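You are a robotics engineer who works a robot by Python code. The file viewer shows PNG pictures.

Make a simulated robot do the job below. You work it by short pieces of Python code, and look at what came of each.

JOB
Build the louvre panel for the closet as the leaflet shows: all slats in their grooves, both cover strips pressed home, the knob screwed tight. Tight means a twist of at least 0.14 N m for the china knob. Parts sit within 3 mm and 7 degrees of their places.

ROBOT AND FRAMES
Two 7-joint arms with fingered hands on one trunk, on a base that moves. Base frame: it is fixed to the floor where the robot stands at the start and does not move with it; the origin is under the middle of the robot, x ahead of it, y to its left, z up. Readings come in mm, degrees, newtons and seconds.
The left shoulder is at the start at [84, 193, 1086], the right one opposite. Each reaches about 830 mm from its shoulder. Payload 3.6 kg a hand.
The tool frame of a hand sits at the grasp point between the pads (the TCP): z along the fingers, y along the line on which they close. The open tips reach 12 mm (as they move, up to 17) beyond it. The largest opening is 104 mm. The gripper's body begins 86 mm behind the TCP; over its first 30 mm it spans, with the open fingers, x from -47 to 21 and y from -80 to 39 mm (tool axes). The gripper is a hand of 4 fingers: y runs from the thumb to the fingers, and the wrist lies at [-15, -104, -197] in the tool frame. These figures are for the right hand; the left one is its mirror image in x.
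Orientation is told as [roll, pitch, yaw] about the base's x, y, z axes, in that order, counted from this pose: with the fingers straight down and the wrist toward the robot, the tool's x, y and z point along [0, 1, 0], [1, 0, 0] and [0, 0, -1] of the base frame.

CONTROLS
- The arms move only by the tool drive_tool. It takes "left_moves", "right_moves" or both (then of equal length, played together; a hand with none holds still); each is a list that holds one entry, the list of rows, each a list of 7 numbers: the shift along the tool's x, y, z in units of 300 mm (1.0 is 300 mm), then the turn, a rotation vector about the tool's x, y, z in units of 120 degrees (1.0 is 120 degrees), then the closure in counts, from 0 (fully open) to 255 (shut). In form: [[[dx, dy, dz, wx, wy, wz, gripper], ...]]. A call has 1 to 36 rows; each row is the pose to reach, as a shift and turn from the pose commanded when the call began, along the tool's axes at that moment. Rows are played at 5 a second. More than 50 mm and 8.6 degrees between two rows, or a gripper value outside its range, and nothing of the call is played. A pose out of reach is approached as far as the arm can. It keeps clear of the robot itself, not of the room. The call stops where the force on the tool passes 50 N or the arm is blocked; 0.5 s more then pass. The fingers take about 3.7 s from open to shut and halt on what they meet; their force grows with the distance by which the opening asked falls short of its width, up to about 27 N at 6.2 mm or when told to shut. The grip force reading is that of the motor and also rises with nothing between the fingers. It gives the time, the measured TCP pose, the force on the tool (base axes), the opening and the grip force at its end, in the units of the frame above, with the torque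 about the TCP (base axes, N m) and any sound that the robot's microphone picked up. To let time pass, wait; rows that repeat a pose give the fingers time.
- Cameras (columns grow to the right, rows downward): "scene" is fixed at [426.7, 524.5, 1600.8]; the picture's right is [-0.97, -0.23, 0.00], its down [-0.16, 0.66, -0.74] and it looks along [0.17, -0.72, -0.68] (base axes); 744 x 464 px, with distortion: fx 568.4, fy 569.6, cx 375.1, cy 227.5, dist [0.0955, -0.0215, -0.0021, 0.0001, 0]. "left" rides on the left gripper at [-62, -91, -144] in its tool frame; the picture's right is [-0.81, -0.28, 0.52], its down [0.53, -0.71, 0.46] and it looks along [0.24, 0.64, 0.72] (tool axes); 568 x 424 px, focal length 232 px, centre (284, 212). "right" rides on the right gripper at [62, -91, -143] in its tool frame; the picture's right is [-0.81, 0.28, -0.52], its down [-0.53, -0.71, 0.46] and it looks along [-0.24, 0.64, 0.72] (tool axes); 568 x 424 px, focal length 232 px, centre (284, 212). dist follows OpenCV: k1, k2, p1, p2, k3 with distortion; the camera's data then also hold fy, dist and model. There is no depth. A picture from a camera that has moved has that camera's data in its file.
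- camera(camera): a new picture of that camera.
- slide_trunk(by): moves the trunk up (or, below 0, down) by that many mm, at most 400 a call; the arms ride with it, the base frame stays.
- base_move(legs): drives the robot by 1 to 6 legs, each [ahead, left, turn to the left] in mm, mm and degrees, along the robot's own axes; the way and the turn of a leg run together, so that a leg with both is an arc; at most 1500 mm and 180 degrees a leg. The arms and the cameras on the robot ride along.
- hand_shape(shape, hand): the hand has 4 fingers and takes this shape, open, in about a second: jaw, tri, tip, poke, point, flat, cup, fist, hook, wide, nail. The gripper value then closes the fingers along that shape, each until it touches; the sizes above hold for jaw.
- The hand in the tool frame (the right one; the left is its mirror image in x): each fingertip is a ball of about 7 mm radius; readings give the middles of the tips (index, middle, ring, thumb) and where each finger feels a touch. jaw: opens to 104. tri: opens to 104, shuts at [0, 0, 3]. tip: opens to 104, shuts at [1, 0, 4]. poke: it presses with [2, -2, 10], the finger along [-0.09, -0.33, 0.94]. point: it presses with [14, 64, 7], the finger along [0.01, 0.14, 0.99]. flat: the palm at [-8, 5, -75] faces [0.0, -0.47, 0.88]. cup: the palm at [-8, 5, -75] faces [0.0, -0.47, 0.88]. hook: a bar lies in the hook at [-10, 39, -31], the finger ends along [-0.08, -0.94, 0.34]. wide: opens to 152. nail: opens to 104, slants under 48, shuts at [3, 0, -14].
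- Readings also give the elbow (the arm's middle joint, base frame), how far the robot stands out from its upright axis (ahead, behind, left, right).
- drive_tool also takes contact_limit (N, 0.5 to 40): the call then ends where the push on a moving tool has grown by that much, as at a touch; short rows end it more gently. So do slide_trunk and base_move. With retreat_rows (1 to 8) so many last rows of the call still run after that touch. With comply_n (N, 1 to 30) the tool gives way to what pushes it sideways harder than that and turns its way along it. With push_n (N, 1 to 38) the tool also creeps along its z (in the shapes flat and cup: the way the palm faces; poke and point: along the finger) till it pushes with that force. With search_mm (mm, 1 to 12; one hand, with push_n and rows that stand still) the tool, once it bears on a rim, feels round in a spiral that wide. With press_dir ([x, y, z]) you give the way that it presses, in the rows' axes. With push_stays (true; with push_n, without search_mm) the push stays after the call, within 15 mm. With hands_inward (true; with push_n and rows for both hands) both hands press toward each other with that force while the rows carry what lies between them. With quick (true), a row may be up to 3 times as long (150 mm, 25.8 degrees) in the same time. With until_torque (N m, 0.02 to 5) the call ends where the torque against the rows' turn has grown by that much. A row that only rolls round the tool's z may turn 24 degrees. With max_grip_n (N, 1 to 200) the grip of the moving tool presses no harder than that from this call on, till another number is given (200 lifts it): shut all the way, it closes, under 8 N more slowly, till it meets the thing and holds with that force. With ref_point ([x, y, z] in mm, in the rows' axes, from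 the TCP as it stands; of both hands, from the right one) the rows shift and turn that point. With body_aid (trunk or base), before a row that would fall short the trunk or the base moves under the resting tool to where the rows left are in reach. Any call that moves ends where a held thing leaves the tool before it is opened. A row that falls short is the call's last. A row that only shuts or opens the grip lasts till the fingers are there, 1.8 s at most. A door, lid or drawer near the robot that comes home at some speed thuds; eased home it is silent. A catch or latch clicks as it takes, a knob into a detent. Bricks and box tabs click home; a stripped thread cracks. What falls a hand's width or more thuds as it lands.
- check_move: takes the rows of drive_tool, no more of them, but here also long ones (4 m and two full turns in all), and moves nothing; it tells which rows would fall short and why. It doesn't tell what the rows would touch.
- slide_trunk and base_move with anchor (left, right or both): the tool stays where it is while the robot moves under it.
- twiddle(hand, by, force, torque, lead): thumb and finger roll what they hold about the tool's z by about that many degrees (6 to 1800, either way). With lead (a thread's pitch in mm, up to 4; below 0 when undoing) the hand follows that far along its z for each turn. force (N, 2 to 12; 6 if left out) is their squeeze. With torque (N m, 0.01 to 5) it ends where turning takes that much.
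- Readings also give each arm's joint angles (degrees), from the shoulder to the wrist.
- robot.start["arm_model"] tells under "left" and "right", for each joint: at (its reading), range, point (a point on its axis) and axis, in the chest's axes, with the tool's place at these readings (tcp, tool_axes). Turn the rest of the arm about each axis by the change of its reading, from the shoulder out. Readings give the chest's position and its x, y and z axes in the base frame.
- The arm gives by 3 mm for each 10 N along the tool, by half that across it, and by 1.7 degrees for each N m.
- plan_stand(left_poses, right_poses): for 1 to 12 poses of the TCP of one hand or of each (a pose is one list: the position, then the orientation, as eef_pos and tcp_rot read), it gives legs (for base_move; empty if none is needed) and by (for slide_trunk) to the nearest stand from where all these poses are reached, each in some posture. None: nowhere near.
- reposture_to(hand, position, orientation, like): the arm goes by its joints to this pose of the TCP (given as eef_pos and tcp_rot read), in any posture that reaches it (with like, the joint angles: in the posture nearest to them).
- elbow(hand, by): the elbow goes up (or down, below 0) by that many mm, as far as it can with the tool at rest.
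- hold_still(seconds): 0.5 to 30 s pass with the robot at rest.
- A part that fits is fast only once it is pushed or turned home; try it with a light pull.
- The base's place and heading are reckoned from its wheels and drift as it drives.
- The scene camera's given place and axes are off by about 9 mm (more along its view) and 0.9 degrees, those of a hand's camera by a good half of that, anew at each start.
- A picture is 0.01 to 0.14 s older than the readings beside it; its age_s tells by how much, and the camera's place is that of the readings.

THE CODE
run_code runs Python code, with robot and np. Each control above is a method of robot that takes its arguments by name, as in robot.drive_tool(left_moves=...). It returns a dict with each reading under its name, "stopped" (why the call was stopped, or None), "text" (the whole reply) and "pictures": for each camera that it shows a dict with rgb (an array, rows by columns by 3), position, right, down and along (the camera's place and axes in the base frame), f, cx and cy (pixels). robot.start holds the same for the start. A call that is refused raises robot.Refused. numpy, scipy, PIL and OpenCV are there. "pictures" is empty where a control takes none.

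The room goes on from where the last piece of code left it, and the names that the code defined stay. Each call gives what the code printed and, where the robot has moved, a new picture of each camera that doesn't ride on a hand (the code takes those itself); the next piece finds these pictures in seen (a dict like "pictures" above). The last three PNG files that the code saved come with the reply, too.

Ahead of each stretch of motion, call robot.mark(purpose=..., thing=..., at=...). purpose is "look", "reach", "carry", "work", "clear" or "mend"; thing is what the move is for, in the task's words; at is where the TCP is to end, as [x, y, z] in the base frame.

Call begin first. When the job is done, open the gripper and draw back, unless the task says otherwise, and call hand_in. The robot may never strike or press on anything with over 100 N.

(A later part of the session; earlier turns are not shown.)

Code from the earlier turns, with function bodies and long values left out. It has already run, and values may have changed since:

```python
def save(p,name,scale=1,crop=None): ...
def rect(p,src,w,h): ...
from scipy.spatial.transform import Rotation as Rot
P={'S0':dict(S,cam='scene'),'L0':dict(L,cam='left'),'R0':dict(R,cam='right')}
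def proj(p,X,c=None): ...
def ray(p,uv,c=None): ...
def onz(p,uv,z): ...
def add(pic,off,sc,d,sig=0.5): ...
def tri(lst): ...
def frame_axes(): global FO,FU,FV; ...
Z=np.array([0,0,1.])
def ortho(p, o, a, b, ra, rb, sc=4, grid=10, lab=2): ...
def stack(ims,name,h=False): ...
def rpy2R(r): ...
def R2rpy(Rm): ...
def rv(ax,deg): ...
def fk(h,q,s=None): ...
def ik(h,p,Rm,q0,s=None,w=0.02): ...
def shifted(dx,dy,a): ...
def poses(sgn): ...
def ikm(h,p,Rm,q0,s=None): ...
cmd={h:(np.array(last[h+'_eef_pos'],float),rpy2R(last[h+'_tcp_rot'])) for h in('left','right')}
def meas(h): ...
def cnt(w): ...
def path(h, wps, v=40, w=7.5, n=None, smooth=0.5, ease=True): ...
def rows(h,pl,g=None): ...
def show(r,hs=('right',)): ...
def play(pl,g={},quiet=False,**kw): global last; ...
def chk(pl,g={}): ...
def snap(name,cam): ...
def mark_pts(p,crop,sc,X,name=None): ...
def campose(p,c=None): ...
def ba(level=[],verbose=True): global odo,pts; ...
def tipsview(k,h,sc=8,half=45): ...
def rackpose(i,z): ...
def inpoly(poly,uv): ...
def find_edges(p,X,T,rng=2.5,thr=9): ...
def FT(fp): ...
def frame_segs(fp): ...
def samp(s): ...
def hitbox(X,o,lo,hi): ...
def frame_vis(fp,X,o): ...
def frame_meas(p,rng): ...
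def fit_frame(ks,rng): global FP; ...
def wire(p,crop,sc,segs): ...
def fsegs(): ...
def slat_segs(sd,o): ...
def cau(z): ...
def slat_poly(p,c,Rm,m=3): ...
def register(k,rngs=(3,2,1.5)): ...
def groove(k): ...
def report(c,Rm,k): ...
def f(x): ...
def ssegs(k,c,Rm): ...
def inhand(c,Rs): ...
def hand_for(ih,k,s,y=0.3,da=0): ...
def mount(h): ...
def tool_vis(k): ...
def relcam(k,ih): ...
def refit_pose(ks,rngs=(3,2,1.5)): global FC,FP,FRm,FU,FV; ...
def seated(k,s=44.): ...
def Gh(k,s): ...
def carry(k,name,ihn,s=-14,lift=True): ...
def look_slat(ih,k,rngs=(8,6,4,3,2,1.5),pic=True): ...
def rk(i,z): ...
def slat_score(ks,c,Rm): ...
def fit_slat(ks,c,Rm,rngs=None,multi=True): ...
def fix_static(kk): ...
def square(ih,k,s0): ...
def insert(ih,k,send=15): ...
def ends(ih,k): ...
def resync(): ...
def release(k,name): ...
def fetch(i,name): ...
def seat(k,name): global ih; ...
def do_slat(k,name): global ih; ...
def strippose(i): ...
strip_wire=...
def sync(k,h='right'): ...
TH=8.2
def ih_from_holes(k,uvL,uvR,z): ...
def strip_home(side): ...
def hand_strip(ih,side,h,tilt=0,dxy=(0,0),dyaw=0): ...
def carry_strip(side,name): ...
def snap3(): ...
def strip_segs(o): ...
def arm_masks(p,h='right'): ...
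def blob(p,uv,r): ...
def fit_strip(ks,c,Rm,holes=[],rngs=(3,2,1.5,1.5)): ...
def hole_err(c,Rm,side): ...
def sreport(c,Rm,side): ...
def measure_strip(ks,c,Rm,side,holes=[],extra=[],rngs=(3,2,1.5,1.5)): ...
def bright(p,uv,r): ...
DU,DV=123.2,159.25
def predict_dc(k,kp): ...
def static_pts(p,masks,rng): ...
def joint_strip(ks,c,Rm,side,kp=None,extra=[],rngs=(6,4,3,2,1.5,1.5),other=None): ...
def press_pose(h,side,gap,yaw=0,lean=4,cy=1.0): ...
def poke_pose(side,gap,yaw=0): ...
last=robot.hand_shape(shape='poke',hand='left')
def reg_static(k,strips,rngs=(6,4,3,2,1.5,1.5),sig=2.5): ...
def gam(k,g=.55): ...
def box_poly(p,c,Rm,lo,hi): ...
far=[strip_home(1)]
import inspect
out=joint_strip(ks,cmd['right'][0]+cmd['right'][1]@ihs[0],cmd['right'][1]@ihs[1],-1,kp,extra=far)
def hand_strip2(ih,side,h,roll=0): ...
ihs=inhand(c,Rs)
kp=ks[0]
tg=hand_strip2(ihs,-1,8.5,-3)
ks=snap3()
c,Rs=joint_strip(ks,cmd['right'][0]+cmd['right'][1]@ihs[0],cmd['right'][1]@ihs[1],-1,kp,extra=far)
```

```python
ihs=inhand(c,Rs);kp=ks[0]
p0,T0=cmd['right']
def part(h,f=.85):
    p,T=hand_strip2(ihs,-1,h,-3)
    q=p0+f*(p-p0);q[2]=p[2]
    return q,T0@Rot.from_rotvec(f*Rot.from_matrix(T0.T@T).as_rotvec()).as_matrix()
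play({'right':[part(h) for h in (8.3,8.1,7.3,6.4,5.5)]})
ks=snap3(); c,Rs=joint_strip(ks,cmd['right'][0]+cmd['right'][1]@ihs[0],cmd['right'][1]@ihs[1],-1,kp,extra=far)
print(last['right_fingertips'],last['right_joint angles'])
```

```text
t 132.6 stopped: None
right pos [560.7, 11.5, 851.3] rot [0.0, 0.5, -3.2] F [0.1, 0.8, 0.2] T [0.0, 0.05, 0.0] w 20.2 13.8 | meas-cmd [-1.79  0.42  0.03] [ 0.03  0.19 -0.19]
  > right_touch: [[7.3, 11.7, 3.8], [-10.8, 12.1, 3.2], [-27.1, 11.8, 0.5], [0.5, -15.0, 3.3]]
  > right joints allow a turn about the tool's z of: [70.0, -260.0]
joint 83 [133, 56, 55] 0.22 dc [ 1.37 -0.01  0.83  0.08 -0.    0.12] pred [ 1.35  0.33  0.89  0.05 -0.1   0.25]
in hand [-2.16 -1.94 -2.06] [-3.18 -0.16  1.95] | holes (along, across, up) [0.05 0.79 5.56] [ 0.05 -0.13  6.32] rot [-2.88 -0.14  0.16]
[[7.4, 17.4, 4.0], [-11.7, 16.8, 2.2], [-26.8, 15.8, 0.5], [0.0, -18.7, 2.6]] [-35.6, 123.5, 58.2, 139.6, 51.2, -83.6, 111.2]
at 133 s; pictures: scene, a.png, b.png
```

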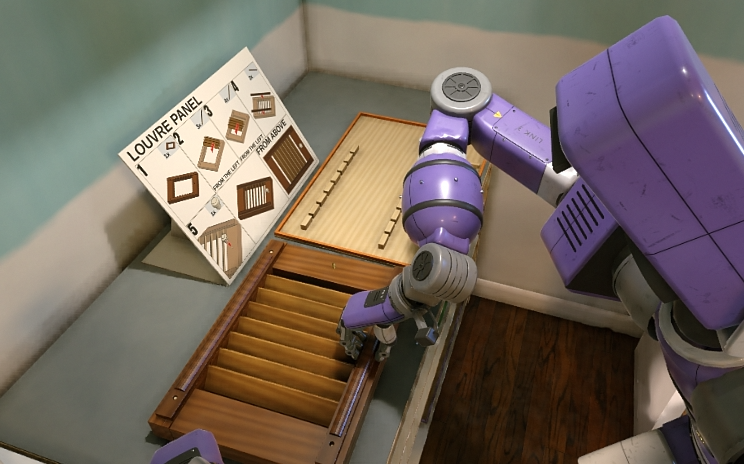

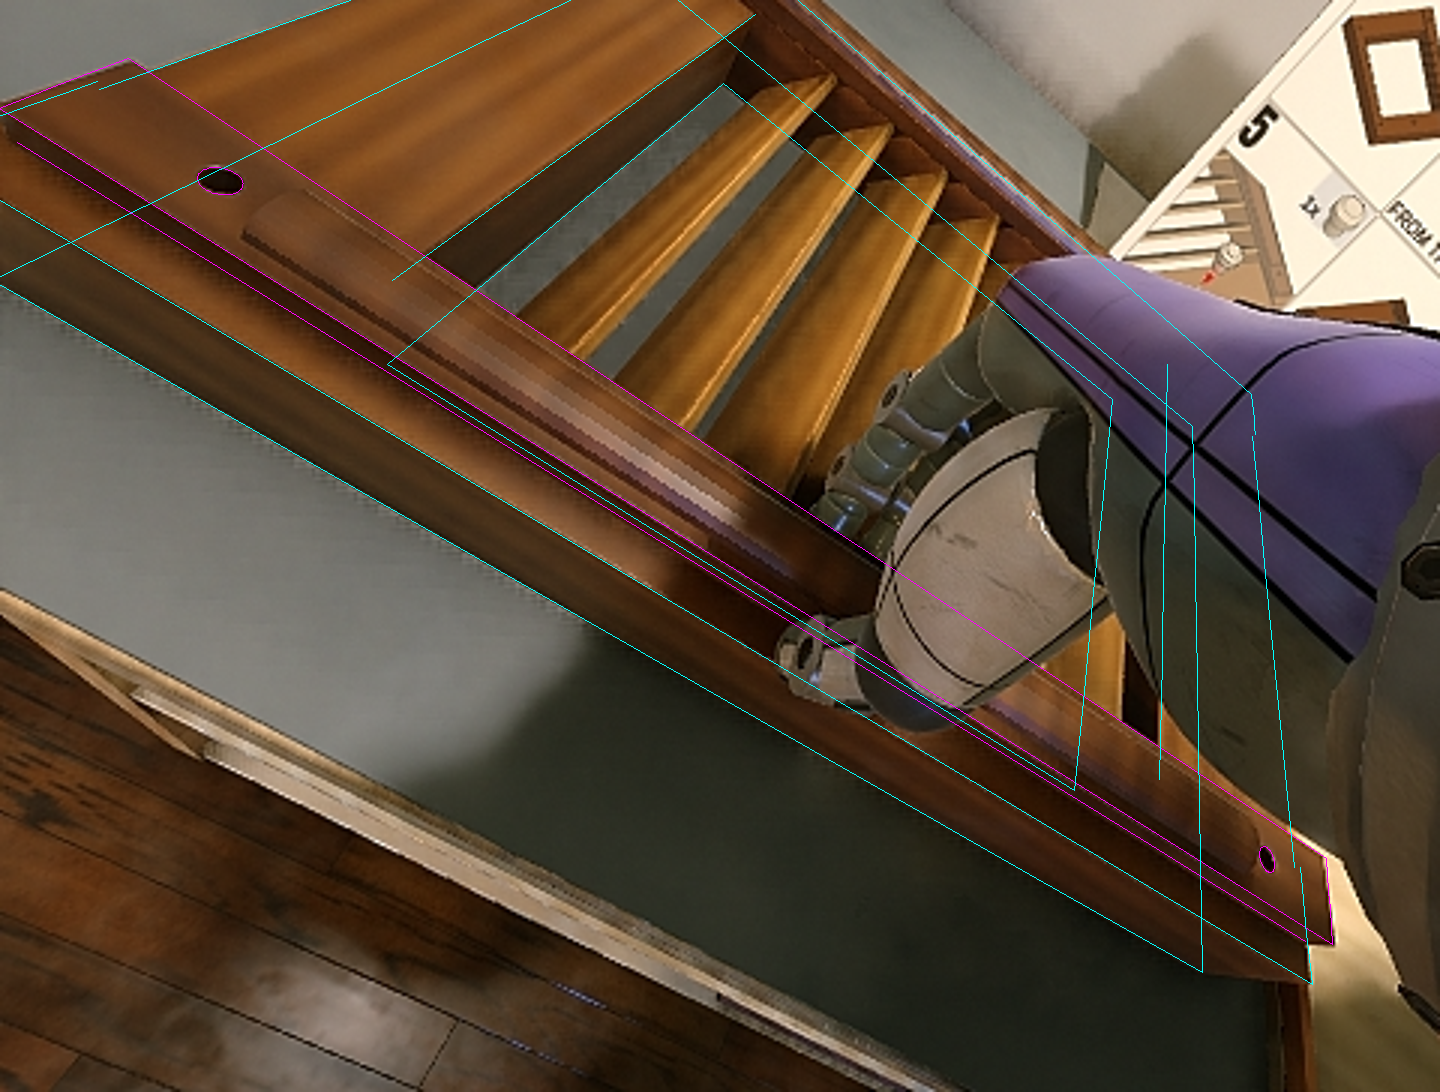

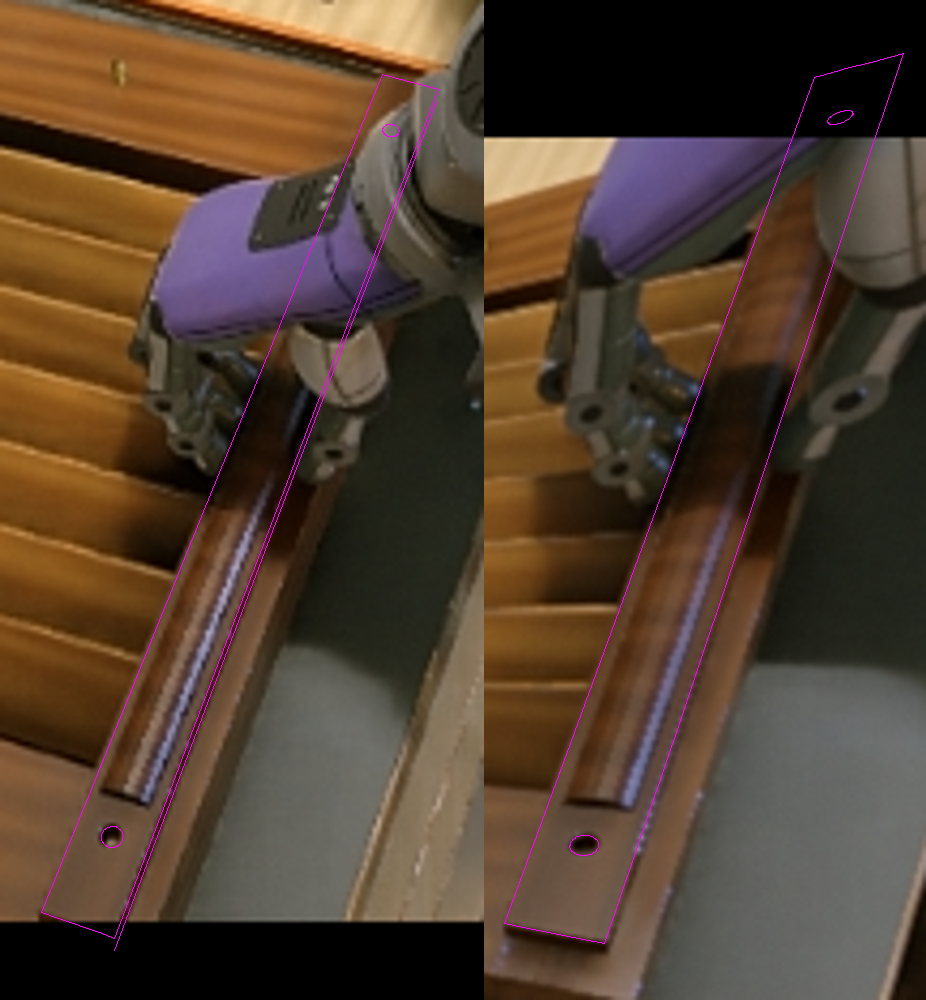

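```python
kp=ks[0];p0,T0=cmd['right']
play({'right':[(p0-.7*Z,T0),(p0-1.3*Z,T0)]})
p0,T0=cmd['right']
robot.mark(purpose='clear',thing='second cover strip',at=[float(x) for x in p0+35*Z])
play({'right':[(p0,T0),(p0+3*Z,T0),(p0+12*Z,T0),(p0+25*Z,T0),(p0+35*Z,T0)]},{'right':cnt(33)})
ks=snap3();g,G=strip_home(-1); c,Rs=joint_strip(ks,g+1.7*Z,G,-1,kp,extra=far)
```

```text
t 133.1 stopped: None
right pos [560.7, 11.5, 851.2] rot [0.0, 0.5, -3.2] F [0.9, -0.6, 2.3] T [0.01, 0.07, 0.05] w 20.0 14.2 | meas-cmd [-1.79  0.42  1.23] [ 0.03  0.19 -0.19]
  > right_touch: [[6.7, 12.6, 3.8], [-10.3, 12.1, 3.0], [-27.3, 11.4, -0.2], [0.0, -14.4, 3.4]]
  > right joints allow a turn about the tool's z of: [70.0, -260.0]
t 135.3 stopped: None
right pos [560.0, 10.7, 884.8] rot [0.0, 0.5, -3.2] F [0.2, -0.2, -0.2] T [0.01, -0.05, 0.0] w 34.3 0.1 | meas-cmd [-2.49 -0.38 -0.17] [ 0.03  0.19 -0.19]
  > right joints allow a turn about the tool's z of: [70.0, -260.0]
joint 88 [135, 62, 63] 0.21 dc [ 3.02 -0.9   0.65 -0.05 -0.09  0.01] pred [ 2.85 -0.38  0.33 -0.04 -0.09  0.01]
in hand [-0.68 -1.57 33.15] [-3.41  0.21  1.7 ] | holes (along, across, up) [1.57 0.24 5.08] [1.58 0.75 3.78] rot [-3.1   0.24 -0.08]
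at 135 s; pictures: scene, a.png, b.png
```

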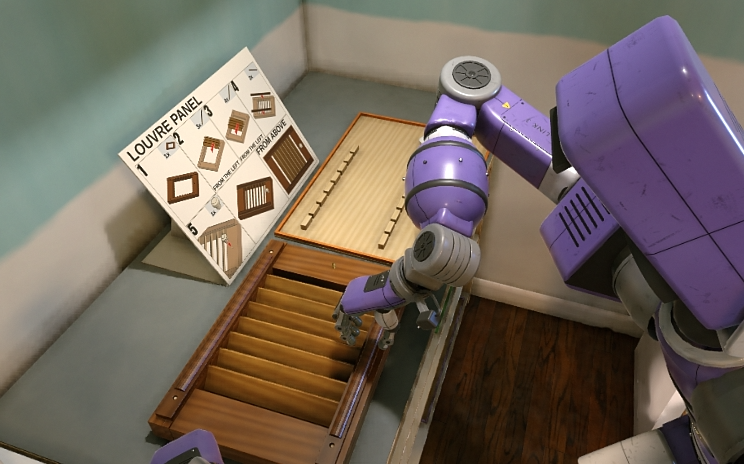

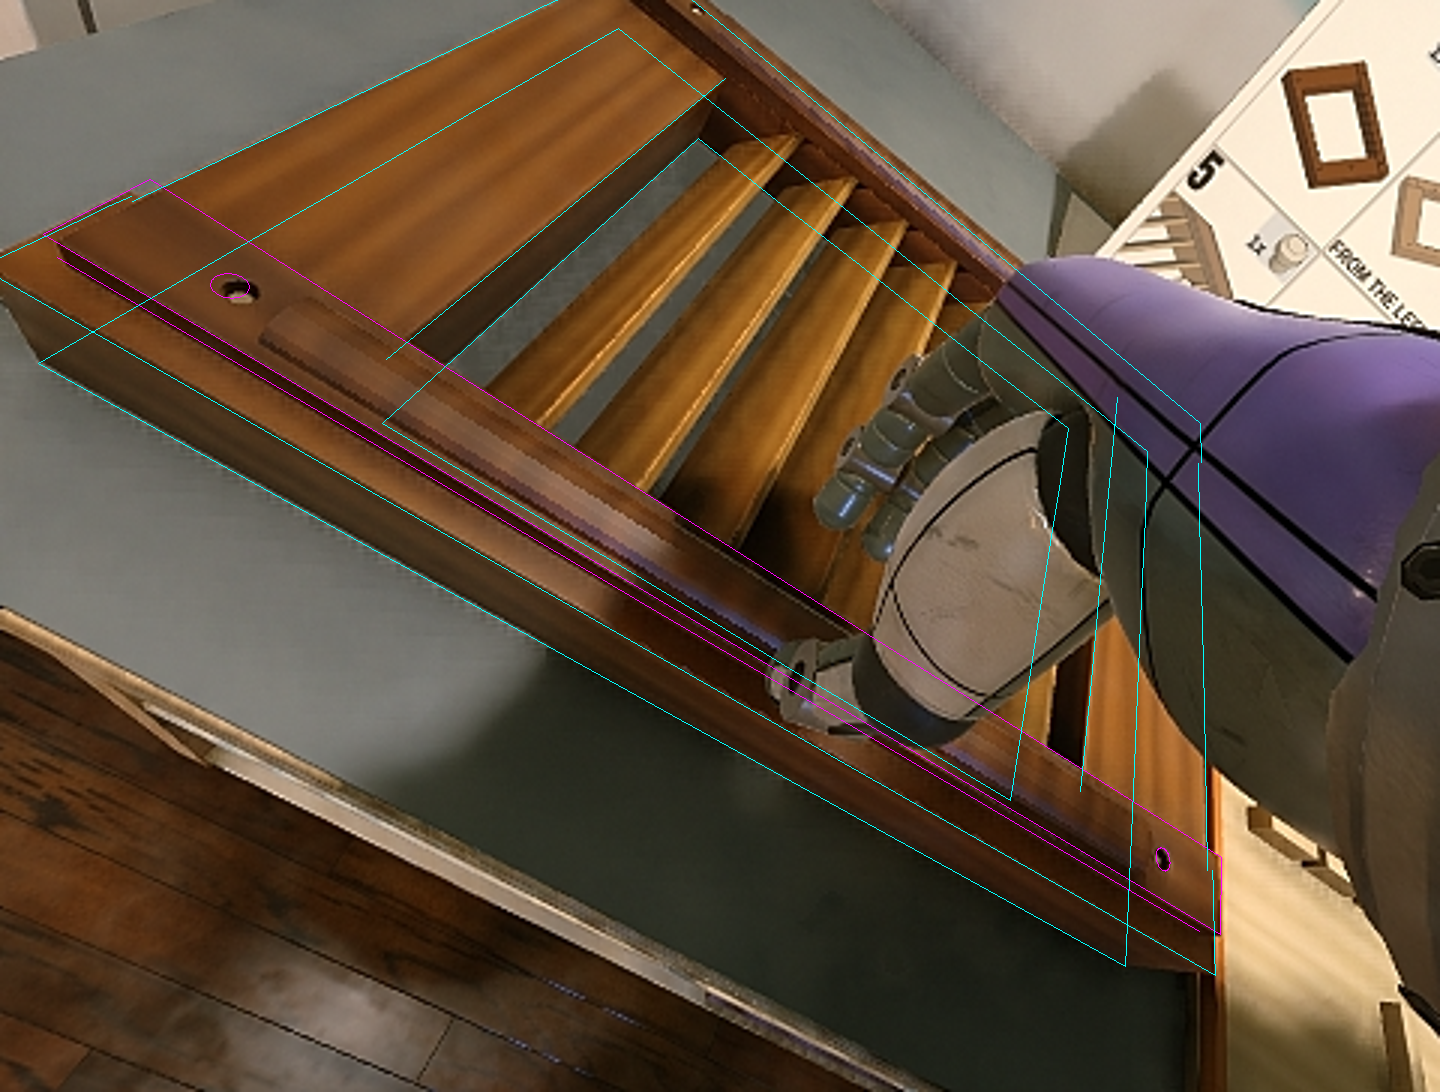

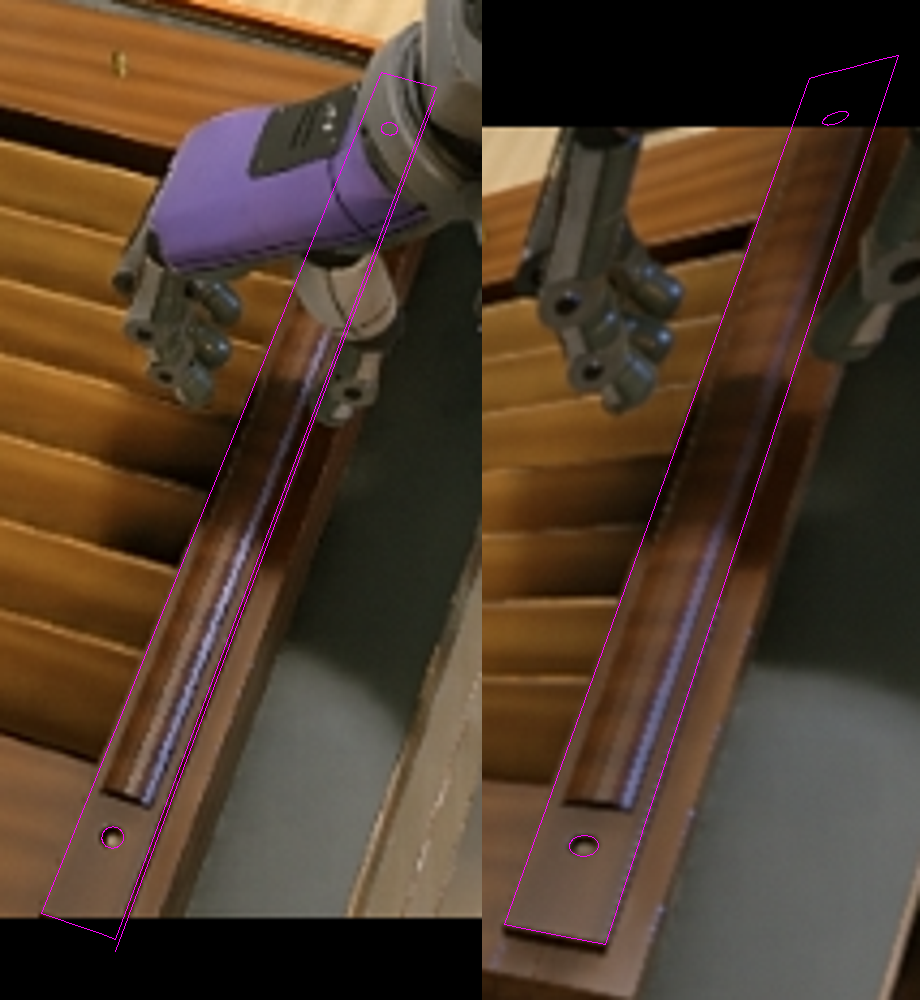

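```python
c,Rs=joint_strip(ks,g+3*Z,G,-1,kp,extra=far,rngs=(3,2,1.5,1.5))
p=P[ks[0]]
ims=[]
for e in (1,-1):
    uv=proj(p,np.array([g+G[:,0]*e*DV]))[0].astype(int)
    ims.append(wire(p,(uv[0]-30,uv[1]-30,uv[0]+30,uv[1]+30),10,[]))
stack(ims,'c.png',True)
sync(ks[0])
for yaw,lean in ((20,0),(25,-2),(30,0),(30,4),(0,-10),(10,-6)):
    pr=press_pose('right',-1,-8,yaw,lean)
    pl=path('right',[(pr[0]+38*Z,pr[1]),pr])
    print(yaw,lean,pr[0]);chk({'right':pl})
pq=poke_pose(-1,-8);print(pq[0],R2rpy(pq[1]))
chk({'left':path('left',[(pq[0]+45*Z,pq[1]),pq])})
```

```text
joint 88 [139, 65, 63] 0.21 dc [ 2.82 -0.46  0.32 -0.03 -0.08 -0.04] pred [ 2.85 -0.38  0.33 -0.04 -0.09  0.01]
in hand [-2.01 -1.3  34.76] [-4.48 -0.05  1.74] | holes (along, across, up) [0.22 0.82 2.8 ] [0.22 1.09 2.86] rot [-4.18 -0.01 -0.05]
20 0 [ 545.49 -151.07  849.92]
right hand would fall short: row 2, 3, 4, 5, 6, 7 (row 2: joint 4 at its end (1 is at the shoulder); short by 7.0 mm and 1.0 degrees; another posture of the arm reaches the last pose; with body_aid the robot looks for a place from which the rows are in reach)
right fingertips at the last pose, as now bent (base frame): [[567.0, -138.0, 846.0], [570.0, -155.0, 846.0], [576.0, -171.0, 850.0], [521.0, -157.0, 847.0]]
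25 -2 [ 545.46 -151.16  849.95]
right hand would fall short: row 3, 4 (row 3: joint 4 at its end (1 is at the shoulder); short by 34.0 mm and 5.0 degrees; another posture of the arm reaches the last pose; with body_aid the robot looks for a place from which the rows are in reach)
right fingertips at the last pose, as now bent (base frame): [[566.0, -137.0, 845.0], [570.0, -153.0, 845.0], [577.0, -168.0, 849.0], [522.0, -159.0, 848.0]]
30 0 [ 545.22 -151.35  849.92]
right hand would fall short: row 2, 3, 4 (row 2: joint 4 at its end (1 is at the shoulder); short by 7.0 mm and 1.0 degrees; another posture of the arm reaches the last pose; with body_aid the robot looks for a place from which the rows are in reach)
right fingertips at the last pose, as now bent (base frame): [[564.0, -135.0, 846.0], [571.0, -151.0, 846.0], [579.0, -166.0, 850.0], [522.0, -161.0, 847.0]]
30 4 [ 545.   -151.46  849.84]
right hand would fall short: row 2, 3, 4, 5, 6, 7 (row 2: joint 4 at its end (1 is at the shoulder); short by 17.0 mm and 3.0 degrees; another posture of the arm reaches the last pose; with body_aid the robot looks for a place from which the rows are in reach)
right fingertips at the last pose, as now bent (base frame): [[564.0, -135.0, 847.0], [571.0, -151.0, 847.0], [578.0, -166.0, 851.0], [522.0, -161.0, 845.0]]
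0 -10 [ 546.77 -150.71  850.04]
every row is in reach
right fingertips at the last pose, as now bent (base frame): [[570.0, -146.0, 842.0], [568.0, -163.0, 842.0], [568.0, -180.0, 845.0], [522.0, -148.0, 851.0]]
10 -6 [ 546.17 -150.8   850.  ]
every row is in reach
right fingertips at the last pose, as now bent (base frame): [[569.0, -142.0, 843.0], [569.0, -159.0, 843.0], [572.0, -176.0, 847.0], [521.0, -152.0, 849.0]]
[573.29 177.64 849.29] [ -5.47 -19.26  -3.86]
every row is in reach
left fingertips at the last pose, as now bent (base frame): [[576.0, 172.0, 848.0], [556.0, 190.0, 892.0], [553.0, 207.0, 897.0], [558.0, 175.0, 888.0]]
at 135 s; pictures: scene, a.png, b.png, c.png
```

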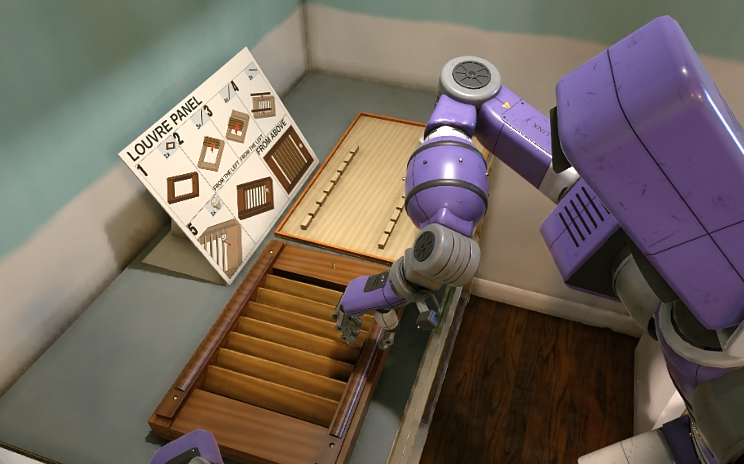

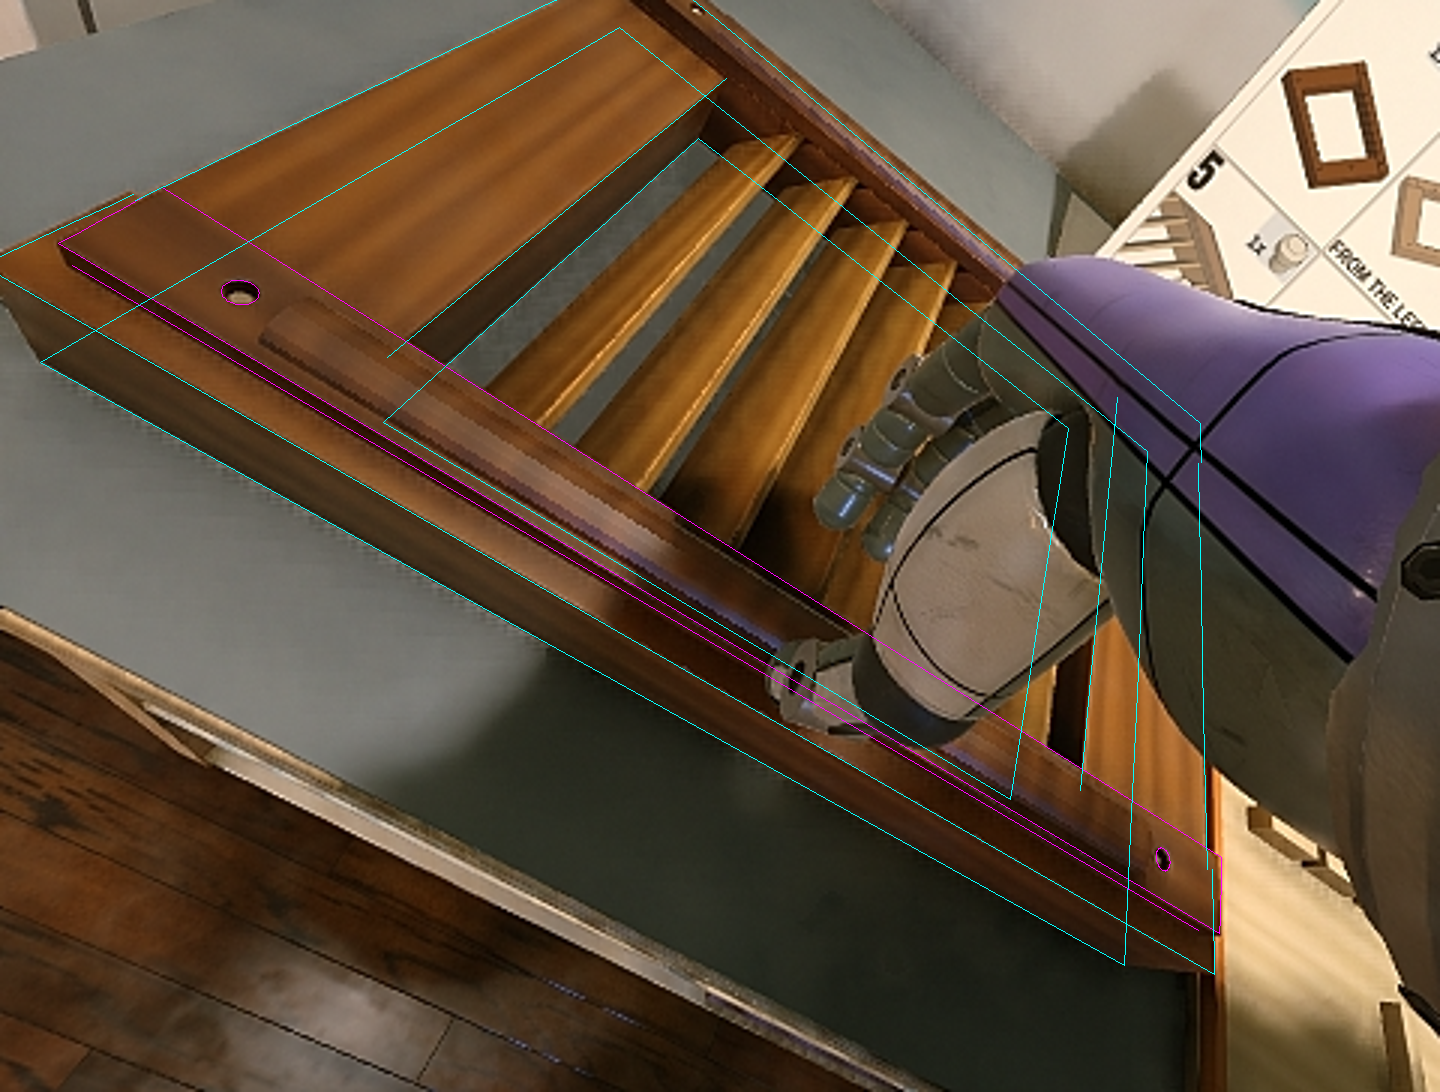

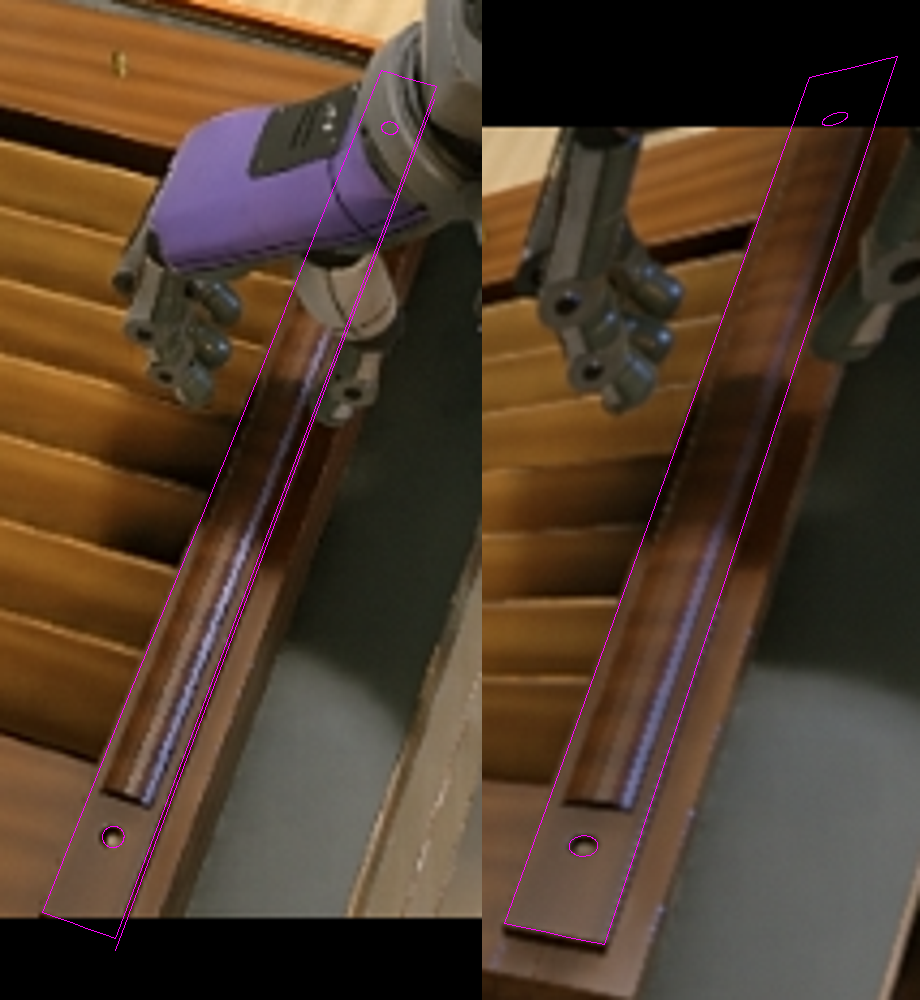

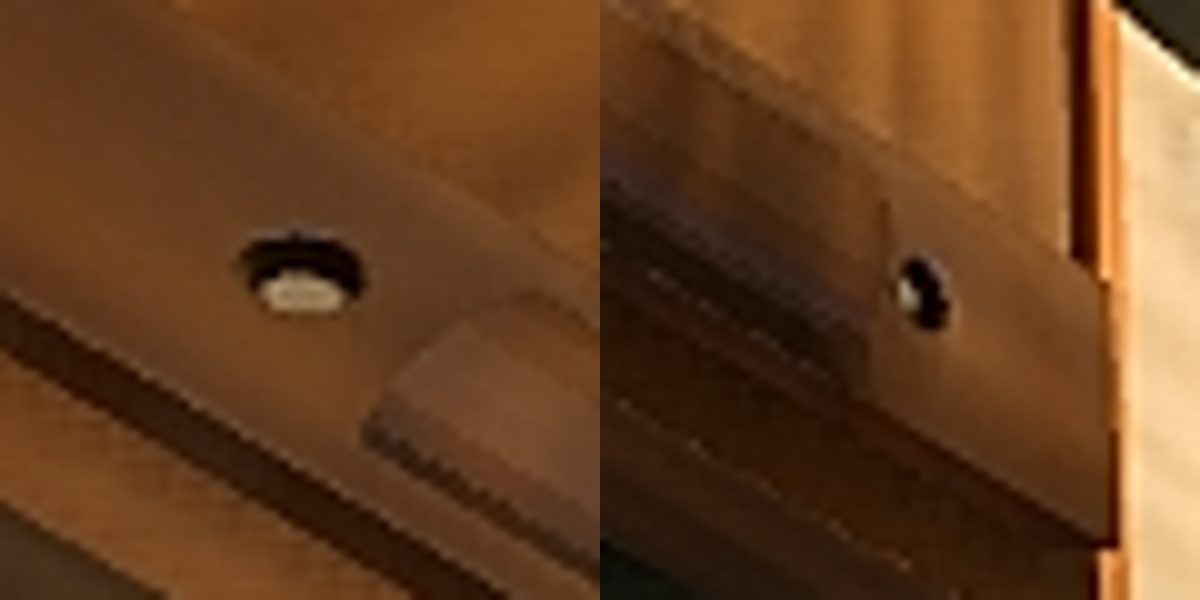

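```python
pr=press_pose('right',-1,7,10,-6,1.5);pr=(pr[0]-2*G[:,0],pr[1])
pq=poke_pose(-1,6.5);pq=(pq[0]+1.5*G[:,1],pq[1])
n=10
plr=path('right',[(pr[0]+20*Z+[6,0,0],pr[1],35),(pr[0],pr[1],10)],n=n)
pll=path('left',[(pq[0]+28*Z,pq[1],35),(pq[0],pq[1],12)],n=n)
chk({'right':plr,'left':pll})
for a,b in zip(plr,pll):print(a[0],R2rpy(a[1]),b[0],R2rpy(b[1]))
```

```text
every row is in reach
left fingertips at the last pose, as now bent (base frame): [[578.0, 172.0, 863.0], [558.0, 190.0, 907.0], [554.0, 207.0, 912.0], [559.0, 174.0, 903.0]]
right fingertips at the last pose, as now bent (base frame): [[568.0, -144.0, 858.0], [569.0, -161.0, 858.0], [572.0, -178.0, 862.0], [520.0, -154.0, 864.0]]
[560.28  -2.65 884.92] [-0.05  0.94 -2.48] [644.19 307.14 968.57] [  0.09  -1.57 -41.93]
[558.75 -28.91 884.94] [-0.09  1.83 -1.14] [632.56 285.42 955.71] [  0.02  -4.73 -35.77]
[557.21 -55.16 884.97] [-0.11  2.71  0.2 ] [620.93 263.71 942.84] [ -0.39  -7.85 -29.57]
[555.68 -81.41 884.99] [-0.11  3.59  1.55] [609.3  241.99 929.98] [ -1.15 -10.92 -23.29]
[ 554.15 -107.64  885.01] [-0.09  4.48  2.89] [597.68 220.27 917.12] [ -2.26 -13.88 -16.9 ]
[ 552.58 -132.67  884.69] [-0.04  5.36  4.24] [586.14 198.73 904.27] [ -3.72 -16.7  -10.36]
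[ 550.81 -148.92  881.97] [0.   6.   5.21] [577.13 181.89 891.81] [ -5.47 -19.26  -3.86]
[ 548.74 -152.66  875.8 ] [0.   6.   5.21] [574.86 177.65 880.4 ] [ -5.47 -19.26  -3.86]
[ 546.59 -152.84  868.65] [0.   6.   5.21] [574.79 177.52 869.32] [ -5.47 -19.26  -3.86]
[ 545.51 -152.84  865.05] [0.   6.   5.21] [574.79 177.52 863.79] [ -5.47 -19.26  -3.86]
at 135 s; pictures: scene
```

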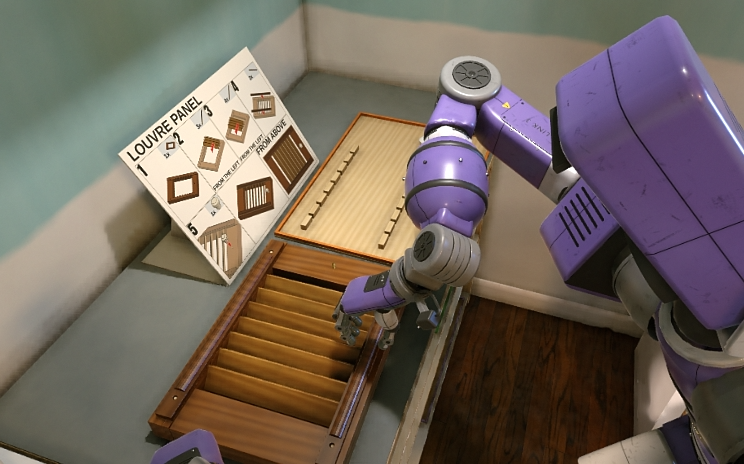

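```python
robot.mark(purpose='reach',thing='second cover strip',at=[float(x) for x in pr[0]])
play({'right':plr,'left':pll},{'right':255})
print(last['right_fingertips'],last['right_joint angles'])
for k,cam in (('Rp2','right'),('Lp2','left'),('Sp2','scene')):snap(k,cam)
fix_static('Sp2')
for k in ('Rp2','Lp2'):
    try: reg_static(k,[(c,Rs)]+far);print(k,tool_vis(k)[0])
    except Exception as e: print(e)
stack([wire(P['Rp2'],(150,200,400,400),3,strip_wire(c,Rs)),wire(P['Lp2'],(170,200,420,400),3,strip_wire(c,Rs))],'a.png',True)
wire(P['Sp2'],(280,200,480,464),4,strip_wire(c,Rs)).save('b.png')
```

```text
t 137.8 stopped: None
right pos [544.5, -151.8, 864.9] rot [0.1, 6.2, 5.4] F [0.2, 0.2, 0.0] T [0.02, 0.01, 0.03] w 0.0 3.1 | meas-cmd [-1.01  1.04 -0.15] [0.08 0.21 0.18]
left pos [575.1, 174.5, 864.7] rot [-5.5, -19.4, -3.6] F [0.5, -0.4, 0.9] T [-0.01, -0.02, 0.02] w 0.2 0.0 | meas-cmd [ 0.31 -3.02  0.91] [-0.04 -0.14  0.25]
  > left joints allow a turn about the tool's z of: [50.0, -100.0]
  > right joints allow a turn about the tool's z of: [110.0, -230.0]
[[6.1, 2.3, 3.5], [-11.5, 1.8, 4.5], [-27.8, 4.5, -0.6], [-1.2, -6.6, 2.5]] [-23.8, 75.7, 58.3, 141.4, 60.4, -77.7, 55.2]
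Rp2 [ 545.41 -152.57  865.1 ]
Lp2 [576.4  174.15 862.49]
at 138 s; pictures: scene, a.png, b.png
```

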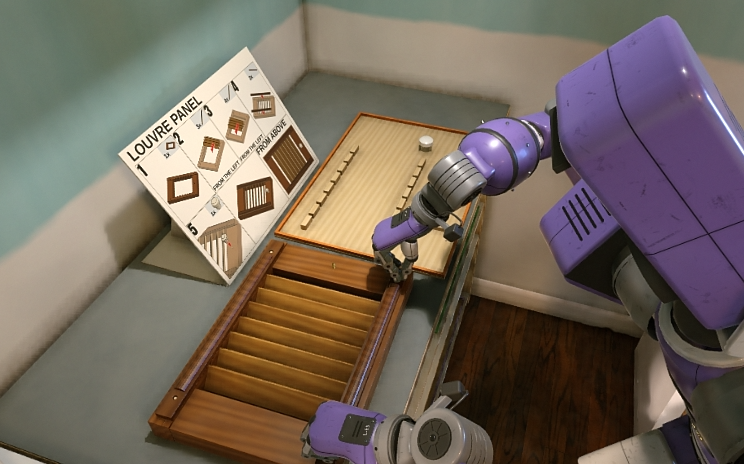

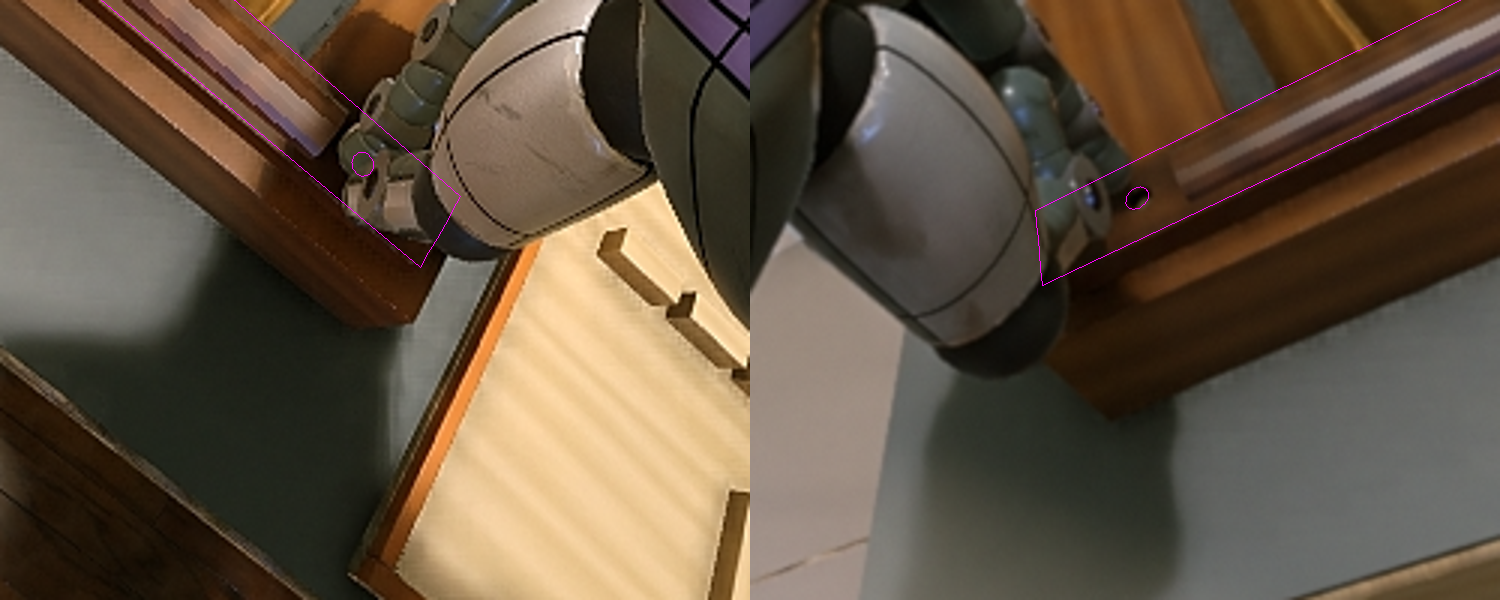

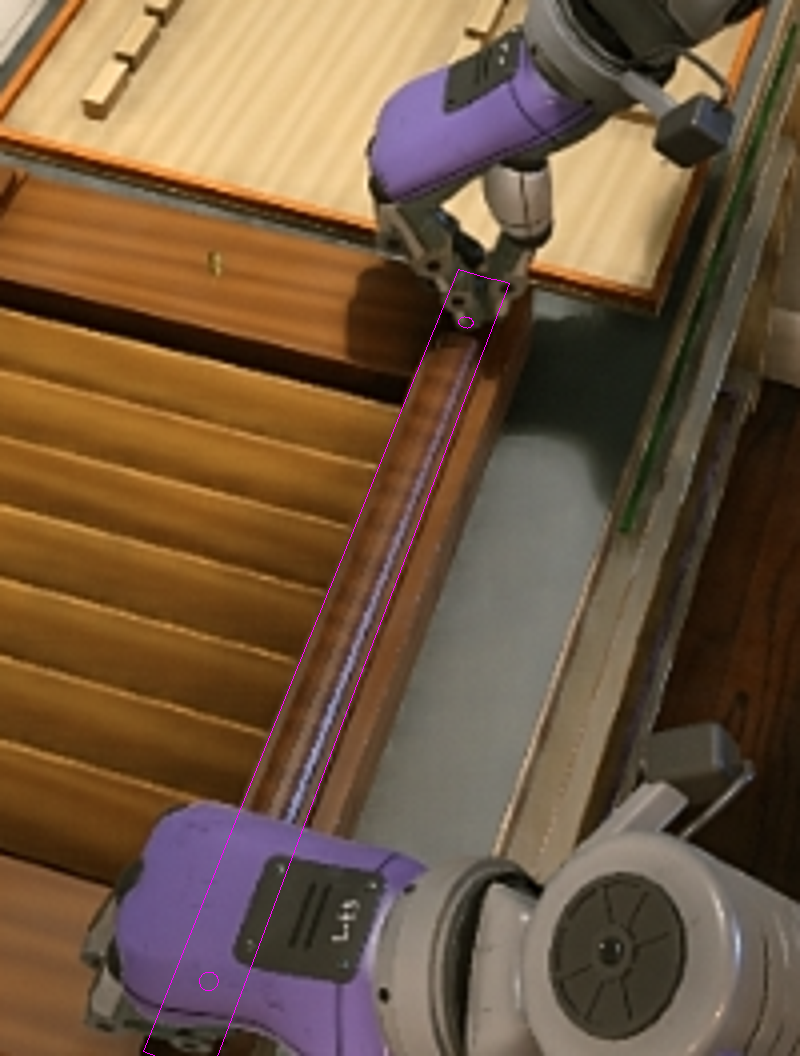

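```python
sync('Rp2');sync('Lp2','left')
a=(cmd['right'][0]+3.5*G[:,1],cmd['right'][1]);b=(cmd['left'][0]+3*G[:,0]-1*G[:,1],cmd['left'][1])
robot.mark(purpose='work',thing='second cover strip',at=[float(x) for x in a[0]-7*Z])
play({'left':[b]*10,'right':[a]*10},push_n=25)
for k,cam in (('Rp3','right'),('Lp3','left'),('Sp3','scene')):snap(k,cam)
fix_static('Sp3');both=[strip_home(1),strip_home(-1)]
for k in ('Rp3','Lp3'):
    print(reg_static(k,both),tool_vis(k)[0])
stack([wire(P['Rp3'],(150,200,400,400),3,strip_wire(g,G)),wire(P['Lp3'],(170,200,420,400),3,strip_wire(g,G))],'a.png',True)
print(last['right_fingertips'],last['left_fingertips'])
```

```text
t 140.4 stopped: None
left pos [573.8, 177.7, 857.7] rot [-5.8, -20.9, -3.8] F [-1.8, -1.0, 26.1] T [-0.04, -0.18, -0.03] w 0.2 0.0 | meas-cmd [0. 0. 0.] [0. 0. 0.]
right pos [545.8, -150.4, 859.4] rot [0.3, 5.8, 5.3] F [-3.7, 1.3, 25.9] T [0.0, 0.3, 0.0] w 0.0 13.5 | meas-cmd [0. 0. 0.] [0. 0. 0.]
  > left_mean force: [-1.8, 0.05, 20.41]
  > left_touch: [[-0.4, 4.5, 9.7], -, -, -]
  > right_mean force: [-3.19, 0.54, 23.11]
  > right_touch: [-, -, -, [1.5, -8.5, 9.2]]
  > left joints allow a turn about the tool's z of: [50.0, -60.0]
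  > right joints allow a turn about the tool's z of: [100.0, -230.0]
  > heard: snap
(96, np.float64(0.09), array([ 0.59,  0.22, -0.27,  0.04,  0.17, -0.07])) [ 546.79 -151.16  860.79]
(102, np.float64(0.1), array([ 0.72,  1.84,  1.41,  0.09,  0.2 , -0.06])) [574.01 177.27 855.69]
[[5.2, -0.5, 2.7], [-10.5, 1.3, 3.5], [-27.8, 4.5, -0.6], [-1.9, -7.1, 3.2]] [[-1.8, 0.6, 3.1], [8.7, -4.4, -47.1], [25.4, -7.0, -54.8], [-6.2, -2.8, -41.6]]
at 140 s; pictures: scene, a.png
```

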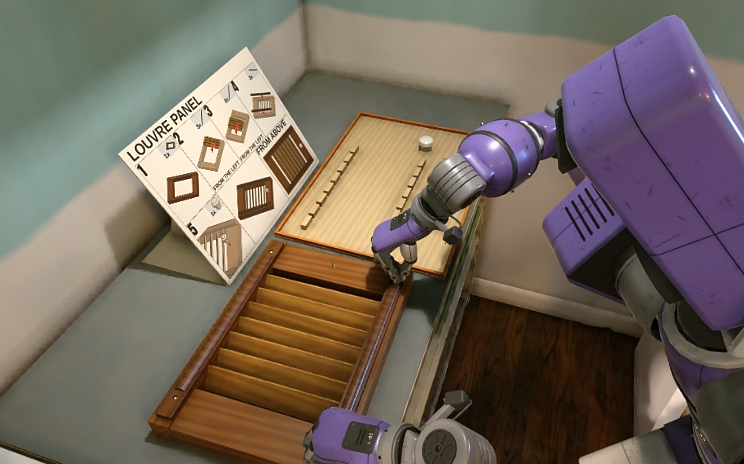

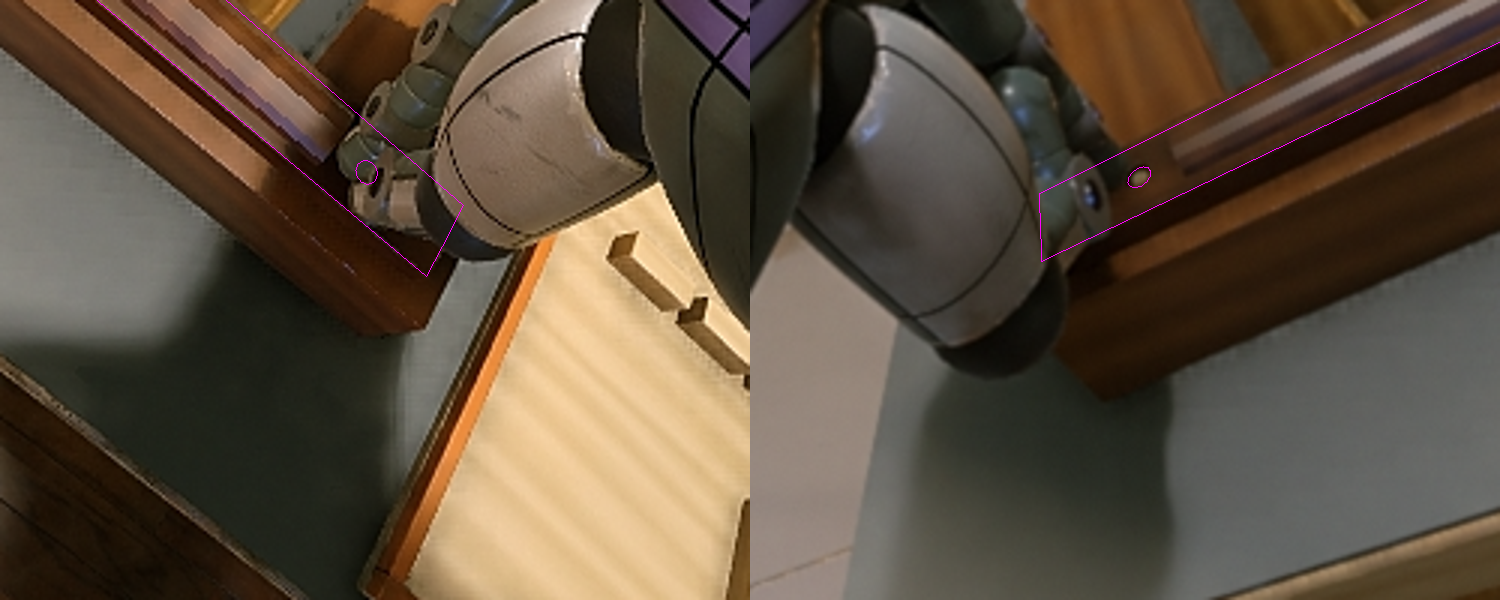

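```python
c,Rs=joint_strip(['Rp3','Sp3','Lp3'],g+.5*Z,G,-1,None,extra=far,rngs=(3,2,1.5,1.5))
def bw(k,crop,s,segs,gain=2.2):
    q=dict(P[k]);q['rgb']=(255*(P[k]['rgb']/255.)**(1/gain)).astype(np.uint8);return wire(q,crop,s,segs)
stack([bw('Rp2',(190,200,330,320),6,[]),bw('Rp3',(190,200,330,320),6,strip_wire(g,G))],'c.png',True)
```

```text
joint 95 [65, 83, 68] 0.16 dc [ 0.62  0.21  0.08  0.05  0.13 -0.01] pred [ 0.59  0.22 -0.27  0.04  0.17 -0.07]
in hand [157.65  30.63   8.69] [-11.11  -0.64  10.3 ] | holes (along, across, up) [0.37 1.58 0.05] [0.38 0.39 2.15] rot [-5.35 -0.39  0.2 ]
at 140 s; pictures: a.png, b.png, c.png
```

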